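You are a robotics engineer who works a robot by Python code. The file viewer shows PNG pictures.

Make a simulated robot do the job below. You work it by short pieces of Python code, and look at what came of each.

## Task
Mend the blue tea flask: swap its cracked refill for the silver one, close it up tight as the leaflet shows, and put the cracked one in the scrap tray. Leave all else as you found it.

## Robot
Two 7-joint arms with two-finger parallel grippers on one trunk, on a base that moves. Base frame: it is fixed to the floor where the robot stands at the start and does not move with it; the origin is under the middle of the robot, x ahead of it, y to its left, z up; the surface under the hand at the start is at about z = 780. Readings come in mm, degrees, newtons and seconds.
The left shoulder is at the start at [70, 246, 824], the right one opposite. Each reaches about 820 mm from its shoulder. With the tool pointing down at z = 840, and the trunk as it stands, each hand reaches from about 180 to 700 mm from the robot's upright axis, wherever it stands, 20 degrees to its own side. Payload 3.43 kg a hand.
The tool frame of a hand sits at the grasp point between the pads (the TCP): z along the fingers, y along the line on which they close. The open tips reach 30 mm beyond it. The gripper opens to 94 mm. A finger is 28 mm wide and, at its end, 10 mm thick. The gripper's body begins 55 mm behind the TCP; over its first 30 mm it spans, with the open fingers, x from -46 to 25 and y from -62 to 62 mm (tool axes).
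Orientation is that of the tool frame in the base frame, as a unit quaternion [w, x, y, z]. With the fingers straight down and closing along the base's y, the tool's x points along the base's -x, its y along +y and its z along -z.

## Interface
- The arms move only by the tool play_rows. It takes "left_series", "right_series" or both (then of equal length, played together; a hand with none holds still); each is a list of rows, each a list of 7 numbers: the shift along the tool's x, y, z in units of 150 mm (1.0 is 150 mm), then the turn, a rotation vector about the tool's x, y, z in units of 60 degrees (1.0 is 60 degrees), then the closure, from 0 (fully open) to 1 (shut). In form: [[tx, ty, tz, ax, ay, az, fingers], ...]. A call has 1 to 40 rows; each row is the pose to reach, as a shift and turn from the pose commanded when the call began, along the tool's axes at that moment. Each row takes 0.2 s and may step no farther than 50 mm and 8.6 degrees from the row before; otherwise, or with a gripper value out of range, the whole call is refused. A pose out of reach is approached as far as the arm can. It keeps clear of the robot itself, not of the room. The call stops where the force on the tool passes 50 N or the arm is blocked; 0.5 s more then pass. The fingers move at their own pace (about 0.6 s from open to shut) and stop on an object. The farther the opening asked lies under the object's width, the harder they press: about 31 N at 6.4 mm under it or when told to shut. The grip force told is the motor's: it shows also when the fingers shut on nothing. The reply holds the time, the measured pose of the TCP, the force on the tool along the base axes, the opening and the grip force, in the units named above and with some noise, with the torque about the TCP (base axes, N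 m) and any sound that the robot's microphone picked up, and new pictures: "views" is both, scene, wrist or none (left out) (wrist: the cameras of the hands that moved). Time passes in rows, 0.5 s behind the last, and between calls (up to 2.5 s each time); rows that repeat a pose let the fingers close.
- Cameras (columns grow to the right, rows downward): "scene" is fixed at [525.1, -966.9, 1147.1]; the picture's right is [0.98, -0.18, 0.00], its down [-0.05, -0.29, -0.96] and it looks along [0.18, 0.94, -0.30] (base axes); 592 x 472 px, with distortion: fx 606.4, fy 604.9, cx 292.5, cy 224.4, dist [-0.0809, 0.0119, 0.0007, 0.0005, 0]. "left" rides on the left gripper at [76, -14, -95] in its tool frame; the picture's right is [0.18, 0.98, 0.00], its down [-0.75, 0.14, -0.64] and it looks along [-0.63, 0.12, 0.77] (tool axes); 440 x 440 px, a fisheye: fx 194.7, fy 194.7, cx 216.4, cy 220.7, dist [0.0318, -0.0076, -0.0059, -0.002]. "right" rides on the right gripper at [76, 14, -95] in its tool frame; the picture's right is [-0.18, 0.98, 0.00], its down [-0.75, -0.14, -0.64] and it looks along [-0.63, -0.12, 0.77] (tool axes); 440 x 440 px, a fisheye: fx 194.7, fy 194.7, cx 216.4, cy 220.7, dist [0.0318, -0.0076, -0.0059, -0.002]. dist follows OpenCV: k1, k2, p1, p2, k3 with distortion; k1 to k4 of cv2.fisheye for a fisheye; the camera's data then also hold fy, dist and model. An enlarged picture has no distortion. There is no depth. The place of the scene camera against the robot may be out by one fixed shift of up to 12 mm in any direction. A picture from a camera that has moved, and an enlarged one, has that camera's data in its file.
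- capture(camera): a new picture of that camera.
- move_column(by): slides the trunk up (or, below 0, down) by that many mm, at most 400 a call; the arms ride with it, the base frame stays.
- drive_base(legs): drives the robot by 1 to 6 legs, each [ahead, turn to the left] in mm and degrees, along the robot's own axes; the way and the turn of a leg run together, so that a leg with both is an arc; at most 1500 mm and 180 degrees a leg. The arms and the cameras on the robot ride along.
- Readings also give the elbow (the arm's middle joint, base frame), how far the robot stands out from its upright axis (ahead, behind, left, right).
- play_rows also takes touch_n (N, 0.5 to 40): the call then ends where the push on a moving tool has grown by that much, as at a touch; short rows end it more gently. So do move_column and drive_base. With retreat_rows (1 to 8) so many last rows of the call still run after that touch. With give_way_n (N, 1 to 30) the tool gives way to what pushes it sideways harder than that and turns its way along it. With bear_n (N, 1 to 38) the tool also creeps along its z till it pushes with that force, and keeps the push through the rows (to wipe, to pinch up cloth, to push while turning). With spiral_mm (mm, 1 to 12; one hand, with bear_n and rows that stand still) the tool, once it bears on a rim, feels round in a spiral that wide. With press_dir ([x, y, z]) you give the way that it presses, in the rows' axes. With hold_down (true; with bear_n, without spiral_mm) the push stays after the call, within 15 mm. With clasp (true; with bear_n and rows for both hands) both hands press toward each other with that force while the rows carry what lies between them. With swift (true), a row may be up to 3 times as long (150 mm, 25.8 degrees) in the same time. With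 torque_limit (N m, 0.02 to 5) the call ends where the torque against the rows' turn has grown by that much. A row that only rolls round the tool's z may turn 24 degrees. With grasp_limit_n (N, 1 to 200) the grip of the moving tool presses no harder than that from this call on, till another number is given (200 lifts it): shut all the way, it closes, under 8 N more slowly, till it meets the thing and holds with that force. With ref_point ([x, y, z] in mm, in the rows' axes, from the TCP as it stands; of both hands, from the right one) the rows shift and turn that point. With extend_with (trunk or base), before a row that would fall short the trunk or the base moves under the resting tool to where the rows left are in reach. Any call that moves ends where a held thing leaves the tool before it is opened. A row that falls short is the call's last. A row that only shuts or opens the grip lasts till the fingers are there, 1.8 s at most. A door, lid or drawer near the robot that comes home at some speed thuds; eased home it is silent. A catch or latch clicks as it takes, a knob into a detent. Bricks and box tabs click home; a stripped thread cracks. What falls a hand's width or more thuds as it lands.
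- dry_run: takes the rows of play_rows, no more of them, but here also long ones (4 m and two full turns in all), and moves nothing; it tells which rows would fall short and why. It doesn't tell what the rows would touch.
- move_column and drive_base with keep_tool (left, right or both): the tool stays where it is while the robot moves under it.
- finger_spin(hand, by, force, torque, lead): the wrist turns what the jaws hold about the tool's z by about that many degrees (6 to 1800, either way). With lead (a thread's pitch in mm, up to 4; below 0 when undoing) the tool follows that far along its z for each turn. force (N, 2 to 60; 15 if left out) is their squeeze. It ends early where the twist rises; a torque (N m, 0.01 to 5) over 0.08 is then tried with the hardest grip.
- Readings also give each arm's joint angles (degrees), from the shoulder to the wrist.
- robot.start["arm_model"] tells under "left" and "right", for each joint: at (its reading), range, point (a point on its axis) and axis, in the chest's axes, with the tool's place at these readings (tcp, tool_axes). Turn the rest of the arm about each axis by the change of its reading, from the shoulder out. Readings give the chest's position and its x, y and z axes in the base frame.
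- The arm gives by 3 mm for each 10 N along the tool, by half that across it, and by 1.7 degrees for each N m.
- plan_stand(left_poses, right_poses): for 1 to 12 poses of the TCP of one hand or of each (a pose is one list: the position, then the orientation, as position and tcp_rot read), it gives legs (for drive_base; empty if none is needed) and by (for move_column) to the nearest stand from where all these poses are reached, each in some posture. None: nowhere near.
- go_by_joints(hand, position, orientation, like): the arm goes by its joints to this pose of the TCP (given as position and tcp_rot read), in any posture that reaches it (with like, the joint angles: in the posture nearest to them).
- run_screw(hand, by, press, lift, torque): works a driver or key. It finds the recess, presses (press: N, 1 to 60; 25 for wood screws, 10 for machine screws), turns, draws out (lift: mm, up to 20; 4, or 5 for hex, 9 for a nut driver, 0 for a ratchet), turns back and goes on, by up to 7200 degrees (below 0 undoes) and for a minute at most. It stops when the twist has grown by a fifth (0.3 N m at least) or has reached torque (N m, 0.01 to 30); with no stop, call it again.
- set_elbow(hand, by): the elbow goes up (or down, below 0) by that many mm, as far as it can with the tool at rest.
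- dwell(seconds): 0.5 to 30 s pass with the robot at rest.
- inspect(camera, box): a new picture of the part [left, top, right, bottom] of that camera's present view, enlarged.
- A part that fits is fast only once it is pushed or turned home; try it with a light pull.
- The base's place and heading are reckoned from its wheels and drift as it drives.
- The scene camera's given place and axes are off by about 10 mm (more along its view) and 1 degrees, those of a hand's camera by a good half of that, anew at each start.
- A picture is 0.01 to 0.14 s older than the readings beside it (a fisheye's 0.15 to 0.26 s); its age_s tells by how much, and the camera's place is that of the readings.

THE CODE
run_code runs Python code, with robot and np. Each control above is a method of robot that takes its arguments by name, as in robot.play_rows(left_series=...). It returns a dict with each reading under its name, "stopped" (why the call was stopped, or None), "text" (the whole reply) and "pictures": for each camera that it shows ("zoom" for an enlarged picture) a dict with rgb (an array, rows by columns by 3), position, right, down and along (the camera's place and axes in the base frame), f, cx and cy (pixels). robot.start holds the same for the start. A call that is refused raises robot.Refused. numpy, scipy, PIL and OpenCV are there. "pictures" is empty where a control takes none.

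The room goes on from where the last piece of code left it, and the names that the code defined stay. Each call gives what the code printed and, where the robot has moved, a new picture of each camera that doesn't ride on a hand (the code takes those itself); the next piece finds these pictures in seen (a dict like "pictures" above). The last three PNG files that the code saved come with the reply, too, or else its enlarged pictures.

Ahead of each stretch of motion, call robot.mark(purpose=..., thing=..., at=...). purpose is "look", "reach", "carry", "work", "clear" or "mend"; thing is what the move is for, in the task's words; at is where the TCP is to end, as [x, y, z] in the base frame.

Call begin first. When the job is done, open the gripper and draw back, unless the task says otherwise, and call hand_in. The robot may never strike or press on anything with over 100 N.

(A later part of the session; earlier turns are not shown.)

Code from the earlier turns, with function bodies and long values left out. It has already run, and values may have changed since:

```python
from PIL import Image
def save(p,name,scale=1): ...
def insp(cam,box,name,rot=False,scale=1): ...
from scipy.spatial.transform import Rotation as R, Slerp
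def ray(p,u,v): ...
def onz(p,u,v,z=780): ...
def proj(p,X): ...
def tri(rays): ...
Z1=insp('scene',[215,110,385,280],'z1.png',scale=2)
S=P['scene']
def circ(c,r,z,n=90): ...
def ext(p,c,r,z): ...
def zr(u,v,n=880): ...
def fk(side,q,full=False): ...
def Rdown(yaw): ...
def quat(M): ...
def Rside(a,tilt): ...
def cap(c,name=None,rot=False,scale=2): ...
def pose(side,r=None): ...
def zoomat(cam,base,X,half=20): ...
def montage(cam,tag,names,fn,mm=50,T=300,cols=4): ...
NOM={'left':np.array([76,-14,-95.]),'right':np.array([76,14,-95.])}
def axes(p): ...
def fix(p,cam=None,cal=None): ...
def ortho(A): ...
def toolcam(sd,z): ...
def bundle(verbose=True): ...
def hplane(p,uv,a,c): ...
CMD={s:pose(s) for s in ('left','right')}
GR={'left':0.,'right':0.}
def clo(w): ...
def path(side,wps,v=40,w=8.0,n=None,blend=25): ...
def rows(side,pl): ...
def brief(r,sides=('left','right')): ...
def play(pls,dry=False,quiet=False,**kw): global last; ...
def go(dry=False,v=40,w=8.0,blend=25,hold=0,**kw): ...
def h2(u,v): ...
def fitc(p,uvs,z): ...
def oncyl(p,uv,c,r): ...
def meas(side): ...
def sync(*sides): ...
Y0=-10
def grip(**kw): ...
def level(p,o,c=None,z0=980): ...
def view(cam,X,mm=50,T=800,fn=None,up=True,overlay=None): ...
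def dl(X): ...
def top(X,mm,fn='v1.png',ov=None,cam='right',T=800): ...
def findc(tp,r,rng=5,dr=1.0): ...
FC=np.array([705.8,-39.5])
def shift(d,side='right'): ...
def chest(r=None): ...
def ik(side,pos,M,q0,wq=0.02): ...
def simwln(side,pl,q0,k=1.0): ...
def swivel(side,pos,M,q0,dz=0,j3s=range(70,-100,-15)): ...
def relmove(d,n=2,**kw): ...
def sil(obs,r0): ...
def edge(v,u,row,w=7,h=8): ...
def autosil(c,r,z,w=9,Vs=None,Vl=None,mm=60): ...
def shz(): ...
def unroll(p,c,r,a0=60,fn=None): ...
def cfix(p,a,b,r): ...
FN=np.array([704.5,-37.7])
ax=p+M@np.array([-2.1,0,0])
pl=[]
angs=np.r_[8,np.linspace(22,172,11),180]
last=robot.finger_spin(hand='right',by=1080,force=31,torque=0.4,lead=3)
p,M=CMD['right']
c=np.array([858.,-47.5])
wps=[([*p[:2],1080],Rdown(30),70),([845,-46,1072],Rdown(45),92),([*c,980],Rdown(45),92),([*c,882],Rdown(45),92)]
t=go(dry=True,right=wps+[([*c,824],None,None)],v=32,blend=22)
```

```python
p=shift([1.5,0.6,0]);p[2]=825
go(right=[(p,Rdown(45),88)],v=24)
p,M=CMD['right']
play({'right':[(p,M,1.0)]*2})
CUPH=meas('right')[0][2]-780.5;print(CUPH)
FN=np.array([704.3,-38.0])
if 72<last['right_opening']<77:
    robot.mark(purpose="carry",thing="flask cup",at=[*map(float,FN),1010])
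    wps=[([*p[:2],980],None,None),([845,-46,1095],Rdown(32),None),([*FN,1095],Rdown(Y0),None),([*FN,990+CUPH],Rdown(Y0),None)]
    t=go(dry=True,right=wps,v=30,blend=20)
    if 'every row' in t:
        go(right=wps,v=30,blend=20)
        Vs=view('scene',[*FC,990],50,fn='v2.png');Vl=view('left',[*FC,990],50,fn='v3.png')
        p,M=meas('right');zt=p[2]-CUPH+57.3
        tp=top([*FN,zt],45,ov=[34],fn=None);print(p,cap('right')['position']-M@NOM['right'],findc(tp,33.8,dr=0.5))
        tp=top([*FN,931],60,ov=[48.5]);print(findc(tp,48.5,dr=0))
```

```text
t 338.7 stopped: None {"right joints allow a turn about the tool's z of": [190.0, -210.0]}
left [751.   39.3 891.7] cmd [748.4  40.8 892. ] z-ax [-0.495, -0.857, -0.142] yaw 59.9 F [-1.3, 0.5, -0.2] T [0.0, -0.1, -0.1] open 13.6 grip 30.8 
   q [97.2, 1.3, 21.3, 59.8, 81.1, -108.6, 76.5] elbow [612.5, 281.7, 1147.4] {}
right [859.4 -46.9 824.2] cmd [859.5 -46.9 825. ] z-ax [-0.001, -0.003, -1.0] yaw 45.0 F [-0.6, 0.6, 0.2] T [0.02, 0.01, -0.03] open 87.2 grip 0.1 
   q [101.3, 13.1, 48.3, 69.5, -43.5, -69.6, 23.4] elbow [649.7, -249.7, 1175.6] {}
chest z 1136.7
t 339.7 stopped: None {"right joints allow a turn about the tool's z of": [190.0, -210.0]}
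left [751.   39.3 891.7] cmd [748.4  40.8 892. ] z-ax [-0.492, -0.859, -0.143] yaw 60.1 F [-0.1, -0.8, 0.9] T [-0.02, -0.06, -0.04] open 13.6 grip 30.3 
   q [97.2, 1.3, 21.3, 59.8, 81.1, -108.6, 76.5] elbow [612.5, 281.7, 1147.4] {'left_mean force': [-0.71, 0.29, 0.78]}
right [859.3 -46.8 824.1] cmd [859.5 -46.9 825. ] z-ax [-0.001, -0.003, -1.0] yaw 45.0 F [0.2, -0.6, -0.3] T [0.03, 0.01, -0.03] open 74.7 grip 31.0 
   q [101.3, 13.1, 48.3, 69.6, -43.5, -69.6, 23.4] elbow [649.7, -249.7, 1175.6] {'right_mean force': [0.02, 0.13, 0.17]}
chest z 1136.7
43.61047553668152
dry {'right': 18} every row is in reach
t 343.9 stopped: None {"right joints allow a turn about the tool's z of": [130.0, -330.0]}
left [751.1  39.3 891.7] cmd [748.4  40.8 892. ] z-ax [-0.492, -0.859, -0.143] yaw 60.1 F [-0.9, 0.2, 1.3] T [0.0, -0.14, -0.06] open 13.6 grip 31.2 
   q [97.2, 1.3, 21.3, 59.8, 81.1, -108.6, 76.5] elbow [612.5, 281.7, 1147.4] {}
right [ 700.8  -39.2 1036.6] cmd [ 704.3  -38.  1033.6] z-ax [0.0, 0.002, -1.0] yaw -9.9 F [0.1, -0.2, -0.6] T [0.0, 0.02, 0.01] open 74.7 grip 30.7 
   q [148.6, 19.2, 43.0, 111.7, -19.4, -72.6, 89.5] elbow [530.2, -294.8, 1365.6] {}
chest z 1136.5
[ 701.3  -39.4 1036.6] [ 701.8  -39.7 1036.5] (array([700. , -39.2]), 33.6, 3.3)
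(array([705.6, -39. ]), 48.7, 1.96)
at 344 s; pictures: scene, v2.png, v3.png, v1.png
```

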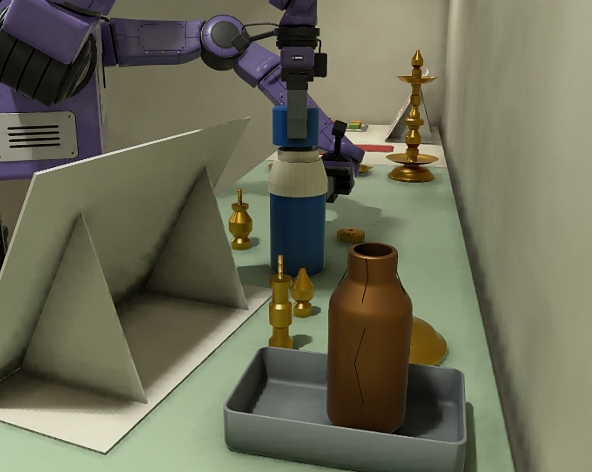

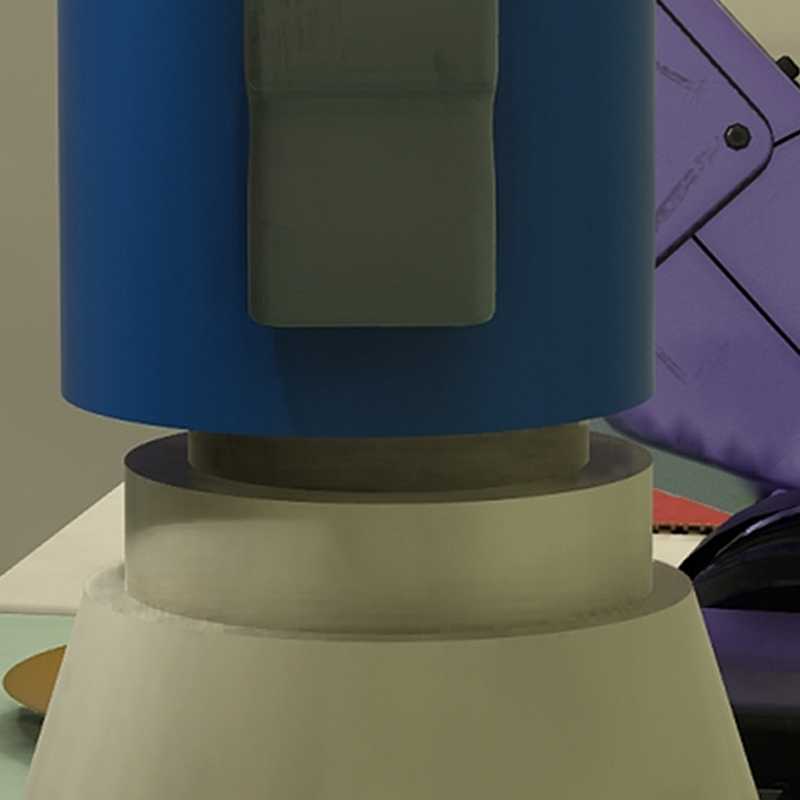

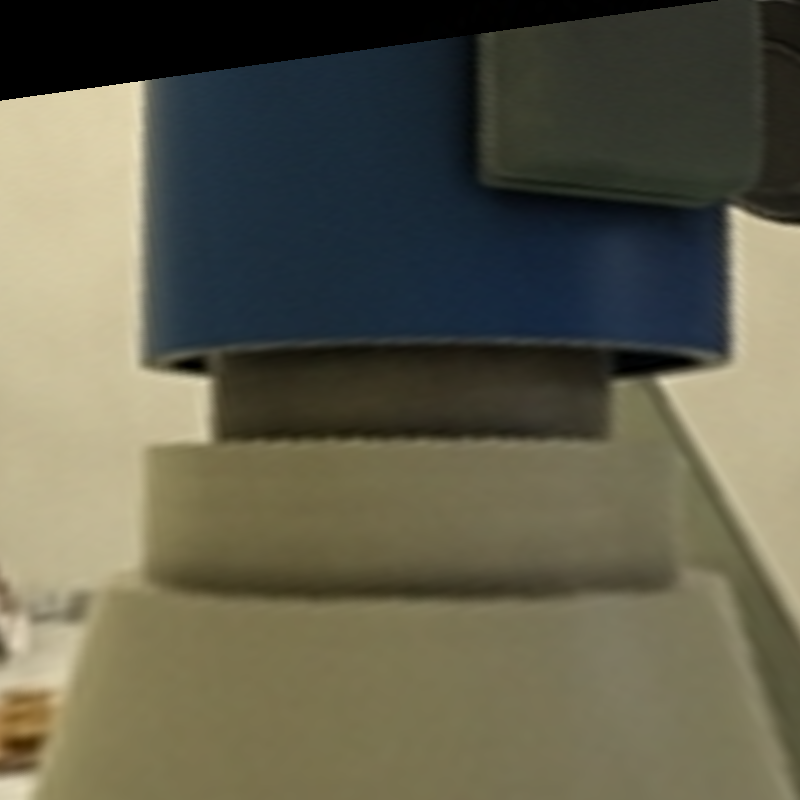

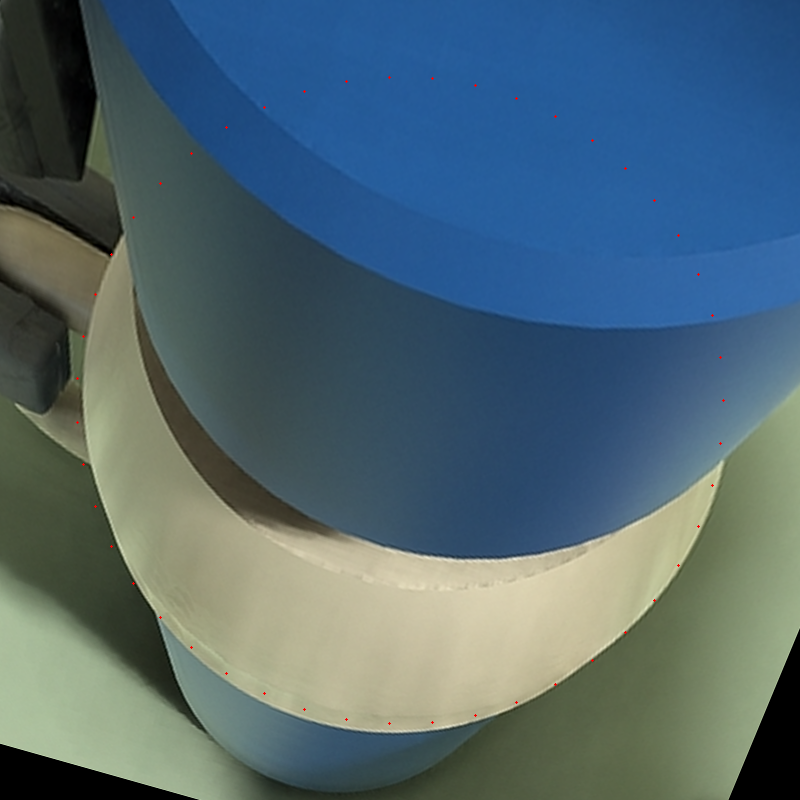

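```python
print(autosil([700.3,-39],37.1,996,12,Vs,Vl),autosil([704.3,-38],25.1,986,10,Vs,Vl))
relmove([3.4,0.6,-6],2)
Vs=view('scene',[*FC,990],50,fn='v2.png');Vl=view('left',[*FC,990],50,fn='v3.png')
print(autosil([704,-38.3],37.1,992,16,Vs,Vl))
```

```text
([700.15, -39.84, 36.84], [0.0, -0.01, -0.01, 0.0]) ([704.24, -39.43, 24.71], [-0.01, 0.03, 0.03, -0.01])
t 344.7 stopped: None {"right joints allow a turn about the tool's z of": [130.0, -330.0]}
left [751.1  39.3 891.7] cmd [748.4  40.8 892. ] z-ax [-0.492, -0.859, -0.143] yaw 60.1 F [0.1, -0.5, 0.6] T [-0.02, -0.08, -0.07] open 13.6 grip 31.5 
   q [97.2, 1.3, 21.3, 59.8, 81.1, -108.6, 76.5] elbow [612.5, 281.7, 1147.4] {}
right [ 705.2  -38.6 1030. ] cmd [ 707.7  -37.4 1027.6] z-ax [-0.002, 0.002, -1.0] yaw -9.9 F [0.0, -0.2, -0.4] T [-0.01, 0.02, 0.01] open 74.7 grip 31.1 
   q [147.5, 18.5, 42.7, 111.1, -20.1, -71.6, 89.0] elbow [534.8, -289.1, 1362.4] {}
chest z 1136.5
([703.96, -38.14, 36.72], [-0.07, 0.26, 0.26, -0.08])
at 345 s; pictures: scene, v2.png, v3.png
```

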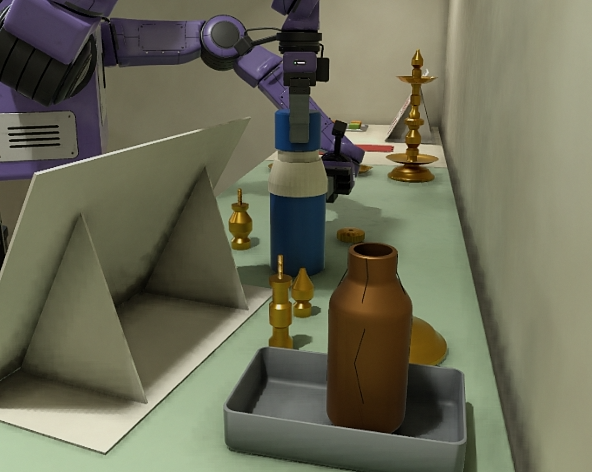

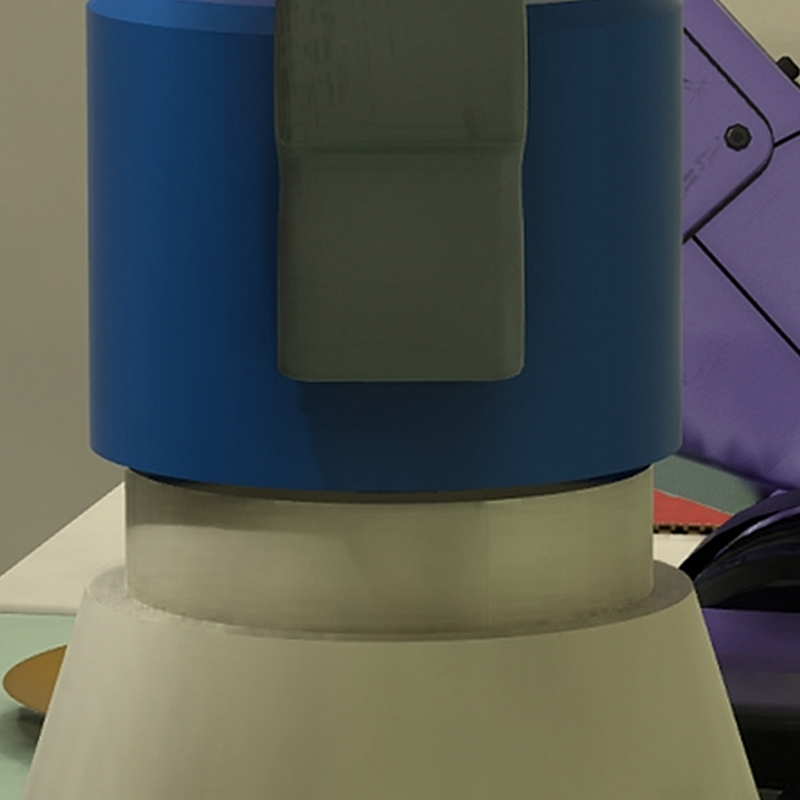

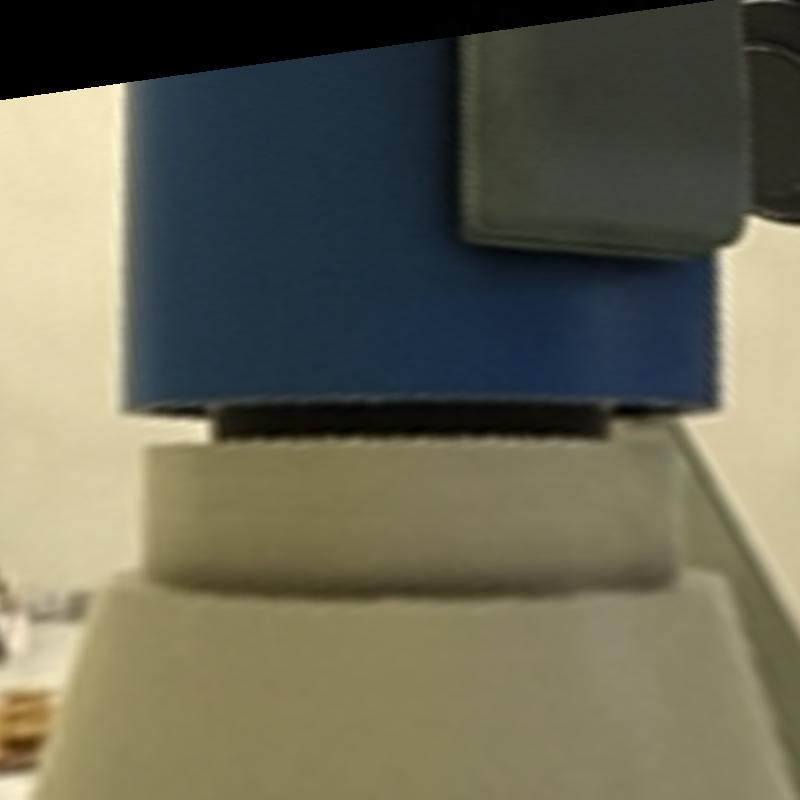

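```python
robot.mark(purpose="work",thing="flask cup",at=[*map(float,FN),1010])
p,M=CMD['right']
play({'right':[(p+[0.1,-0.7,-d],M,1.0) for d in (2,5,8,11,14,16,18,20,22,24,26,28)]},touch_n=20)
Vs=view('scene',[*FC,990],50,fn='v2.png');Vl=view('left',[*FC,990],50,fn='v3.png')
```

```text
t 347.7 stopped: stopped in row 12 (right hand): the force on the tool changed by as much as was asked; the commanded pose now lies on the row's line, as far along as the tool got {"right joints allow a turn about the tool's z of": [130.0, -330.0], 'heard': 'snap', 'stopped in row 12 (right hand)': "the force on the tool changed by as much as was asked; the commanded pose now lies on the row's line, as far along as the tool got"}
left [751.2  39.4 891.6] cmd [748.4  40.8 892. ] z-ax [-0.491, -0.86, -0.142] yaw 60.2 F [-0.7, 0.3, 3.8] T [-0.01, 0.08, -0.06] open 13.6 grip 31.4 
   q [97.2, 1.4, 21.3, 59.8, 81.2, -108.5, 76.6] elbow [610.4, 280.4, 1145.1] {}
right [ 705.5  -37.5 1011. ] cmd [ 705.5  -37.5 1011. ] z-ax [-0.002, 0.0, -1.0] yaw -9.6 F [-1.4, 0.0, 0.8] T [0.02, 0.1, 0.03] open 74.7 grip 30.7 
   q [146.1, 17.5, 41.3, 111.6, -21.9, -68.4, 88.1] elbow [541.0, -284.8, 1358.5] {}
chest z 1137.2
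at 348 s; pictures: scene, v2.png, v3.png
```

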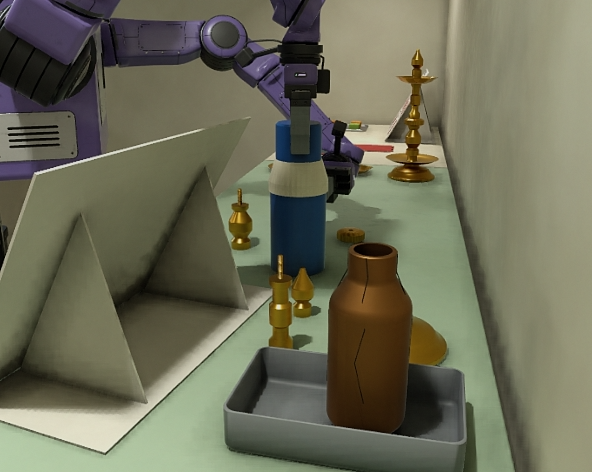

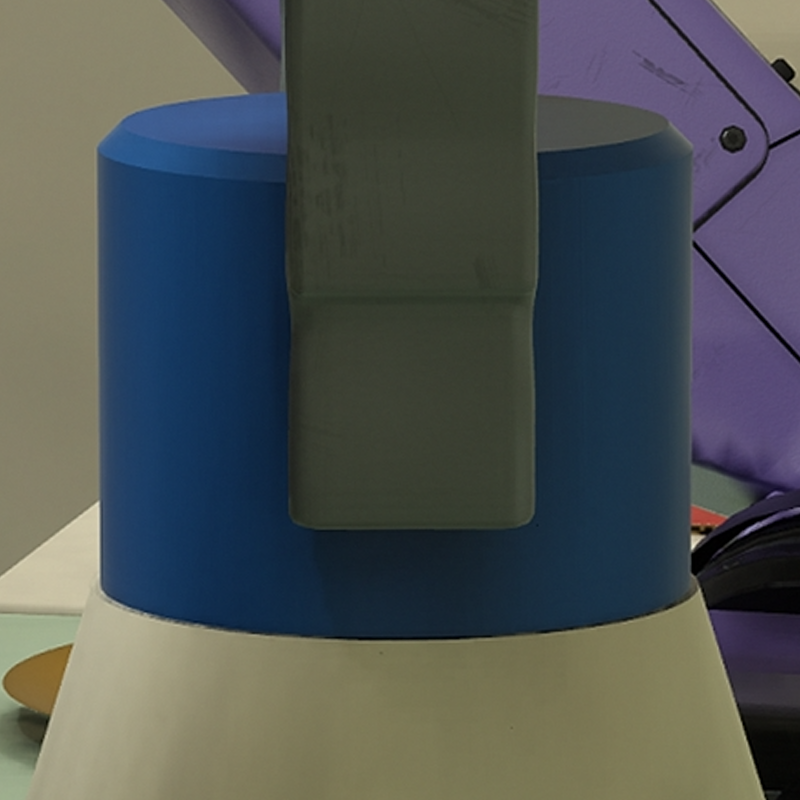

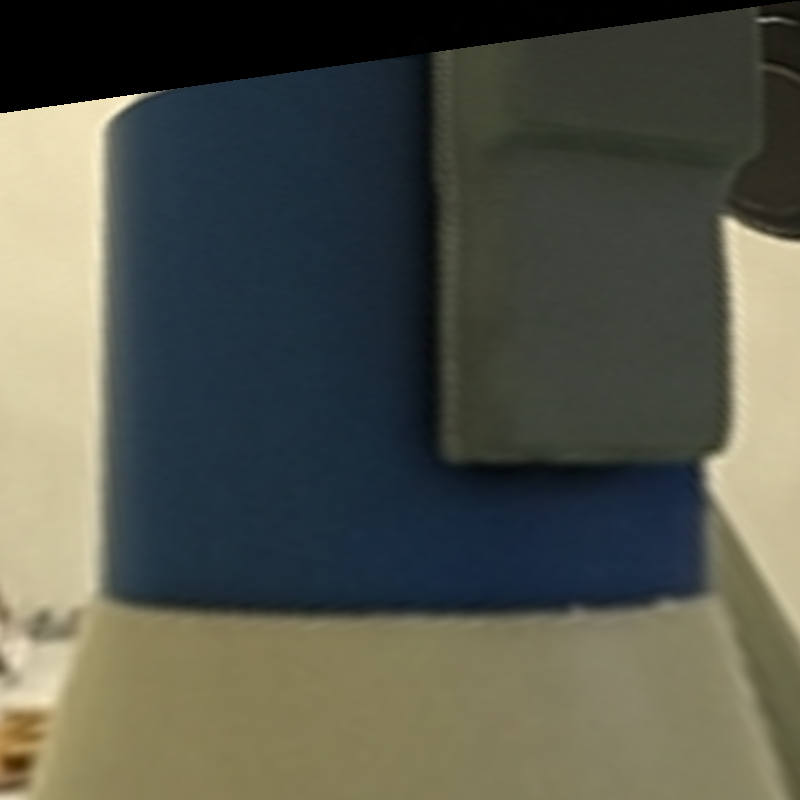

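```python
relmove([0,0,4],6,touch_n=2.5)
Vs=view('scene',[*FC,990],50,fn='v2.png')
```

```text
t 349.5 stopped: stopped in row 6 (right hand): the force on the tool changed by as much as was asked; the commanded pose now lies on the row's line, as far along as the tool got {"right joints allow a turn about the tool's z of": [130.0, -330.0], 'stopped in row 6 (right hand)': "the force on the tool changed by as much as was asked; the commanded pose now lies on the row's line, as far along as the tool got"}
left [751.1  41.6 890.6] cmd [748.4  40.8 892. ] z-ax [-0.489, -0.861, -0.14] yaw 60.3 F [0.8, 0.2, -0.2] T [-0.04, 0.01, 0.02] open 13.6 grip 31.8 
   q [97.3, 1.4, 21.3, 60.0, 81.1, -108.3, 76.4] elbow [609.0, 281.7, 1148.1] {}
right [ 707.   -39.2 1012.3] cmd [ 707.   -39.2 1012.3] z-ax [-0.002, 0.0, -1.0] yaw -9.6 F [-2.3, -1.4, -0.5] T [-0.02, 0.07, 0.06] open 74.7 grip 31.0 
   q [146.2, 17.4, 41.3, 111.6, -21.8, -68.3, 87.9] elbow [541.3, -284.4, 1359.2] {}
chest z 1136.9
at 349 s; pictures: scene, v2.png
```

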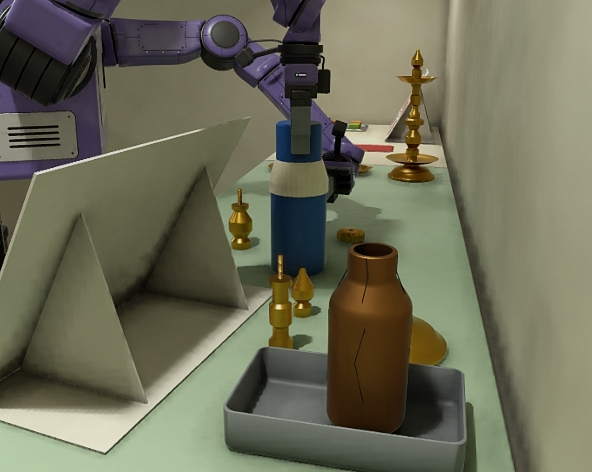

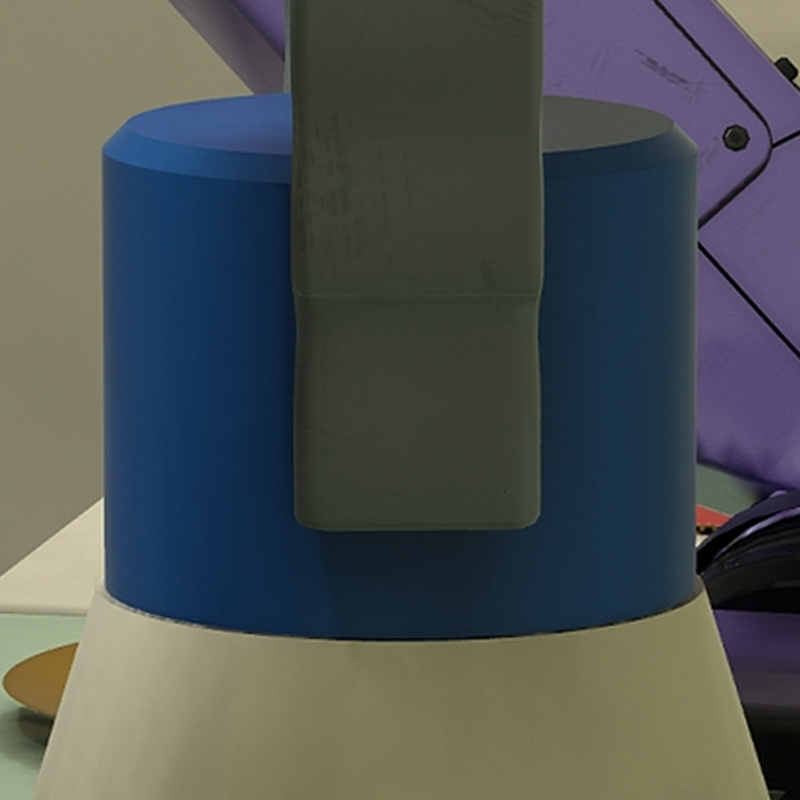

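```python
sync()
robot.mark(purpose="clear",thing="blue tea flask",at=[700,-50,1160])
grip(left=45,right=94,quiet=True)
pl_,Ml=CMD['left'];pr,Mr=CMD['right']
kw=dict(left=[(pl_-Ml[:,2]*70,Ml,70),(pl_-Ml[:,2]*130+[-20,0,50],Ml,94)],right=[(pr+[0,0,80],Mr,94),([700,-50,1160],Mr,94)],v=28,blend=15)
t=go(dry=True,**dict(kw))
if 'every row' in t: go(**kw)
Zf=robot.inspect(camera='scene',box=[215,110,385,280])['pictures']['zoom']
Image.fromarray(np.hstack([Z1['rgb'],Zf['rgb']])).save('v1.png')
Sf=cap('scene');Image.fromarray(np.hstack([S['rgb'],Sf['rgb']])).save('v2.png')
cap('right','right.png');
```

```text
dry {'left': 7, 'right': 7} every row is in reach
t 352.1 stopped: None {"left joints allow a turn about the tool's z of": [270.0, -70.0], "right joints allow a turn about the tool's z of": [90.0, -330.0]}
left [794.9 153.5 958.6] cmd [794.9 152.9 959.1] z-ax [-0.485, -0.863, -0.143] yaw 60.6 F [0.6, 0.5, 0.0] T [-0.03, 0.0, 0.03] open 93.4 grip 0.1 
   q [99.0, 14.0, 26.7, 50.4, 81.1, -128.2, 97.1] elbow [599.4, 340.3, 1157.0] {}
right [ 701.6  -49.5 1161.1] cmd [ 700.  -50. 1160.] z-ax [-0.002, 0.002, -1.0] yaw -9.6 F [-0.5, 0.4, -1.0] T [0.03, -0.01, -0.04] open 93.9 grip 0.1 
   q [159.0, 21.1, 45.6, 101.8, -1.4, -94.6, 90.5] elbow [485.6, -308.2, 1388.3] {}
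chest z 1136.9
at 352 s; pictures: scene, v1.png, v2.png, right.png
```

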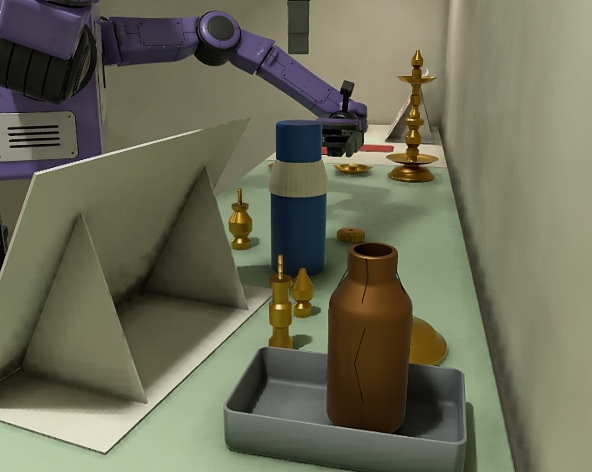

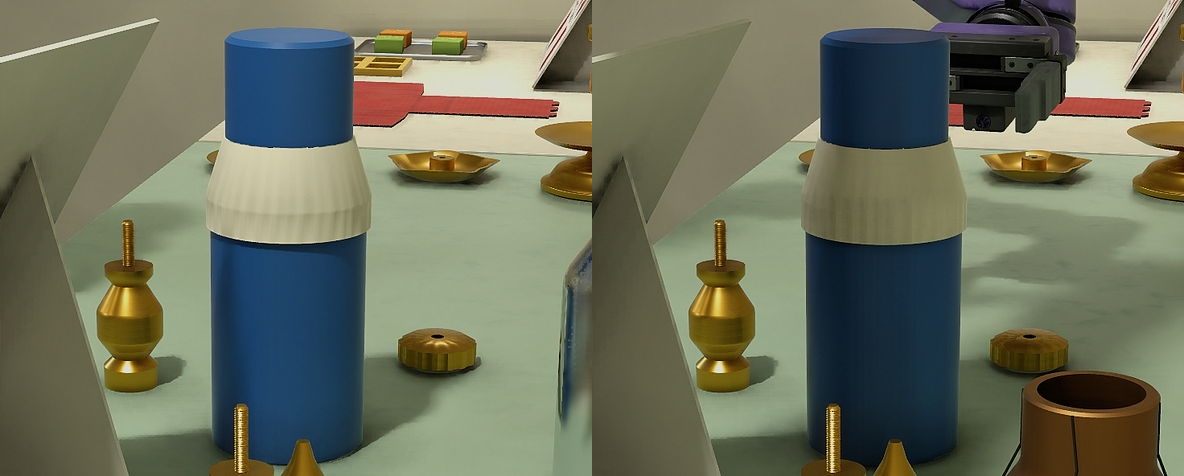

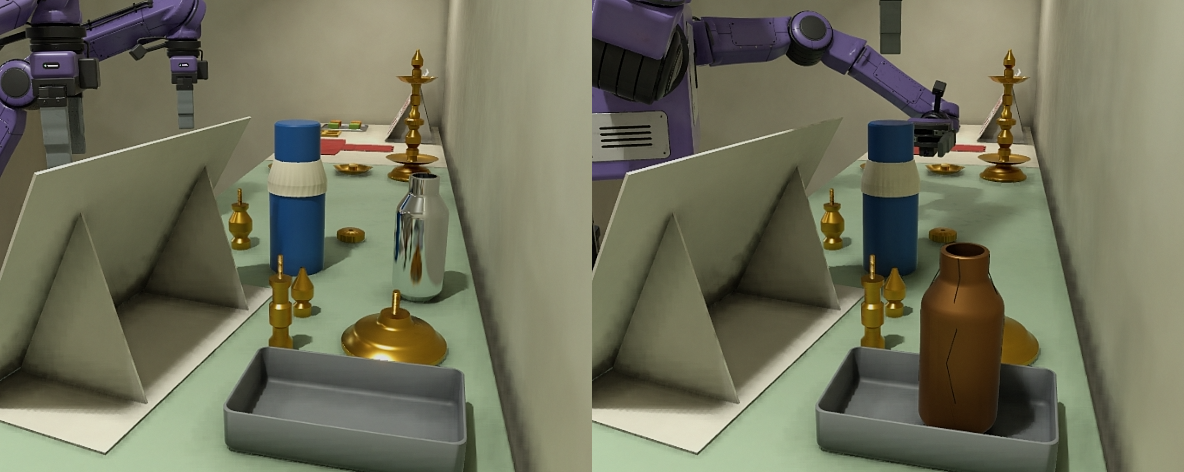

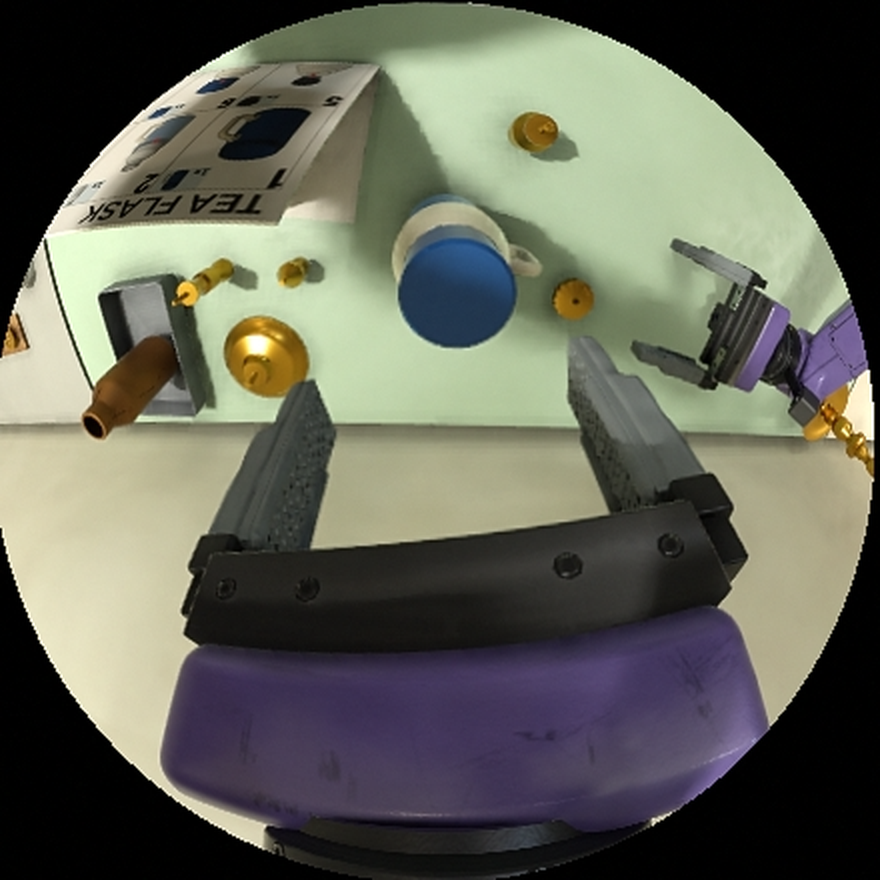

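Request:
hand_in()

```text
Handed in.
```

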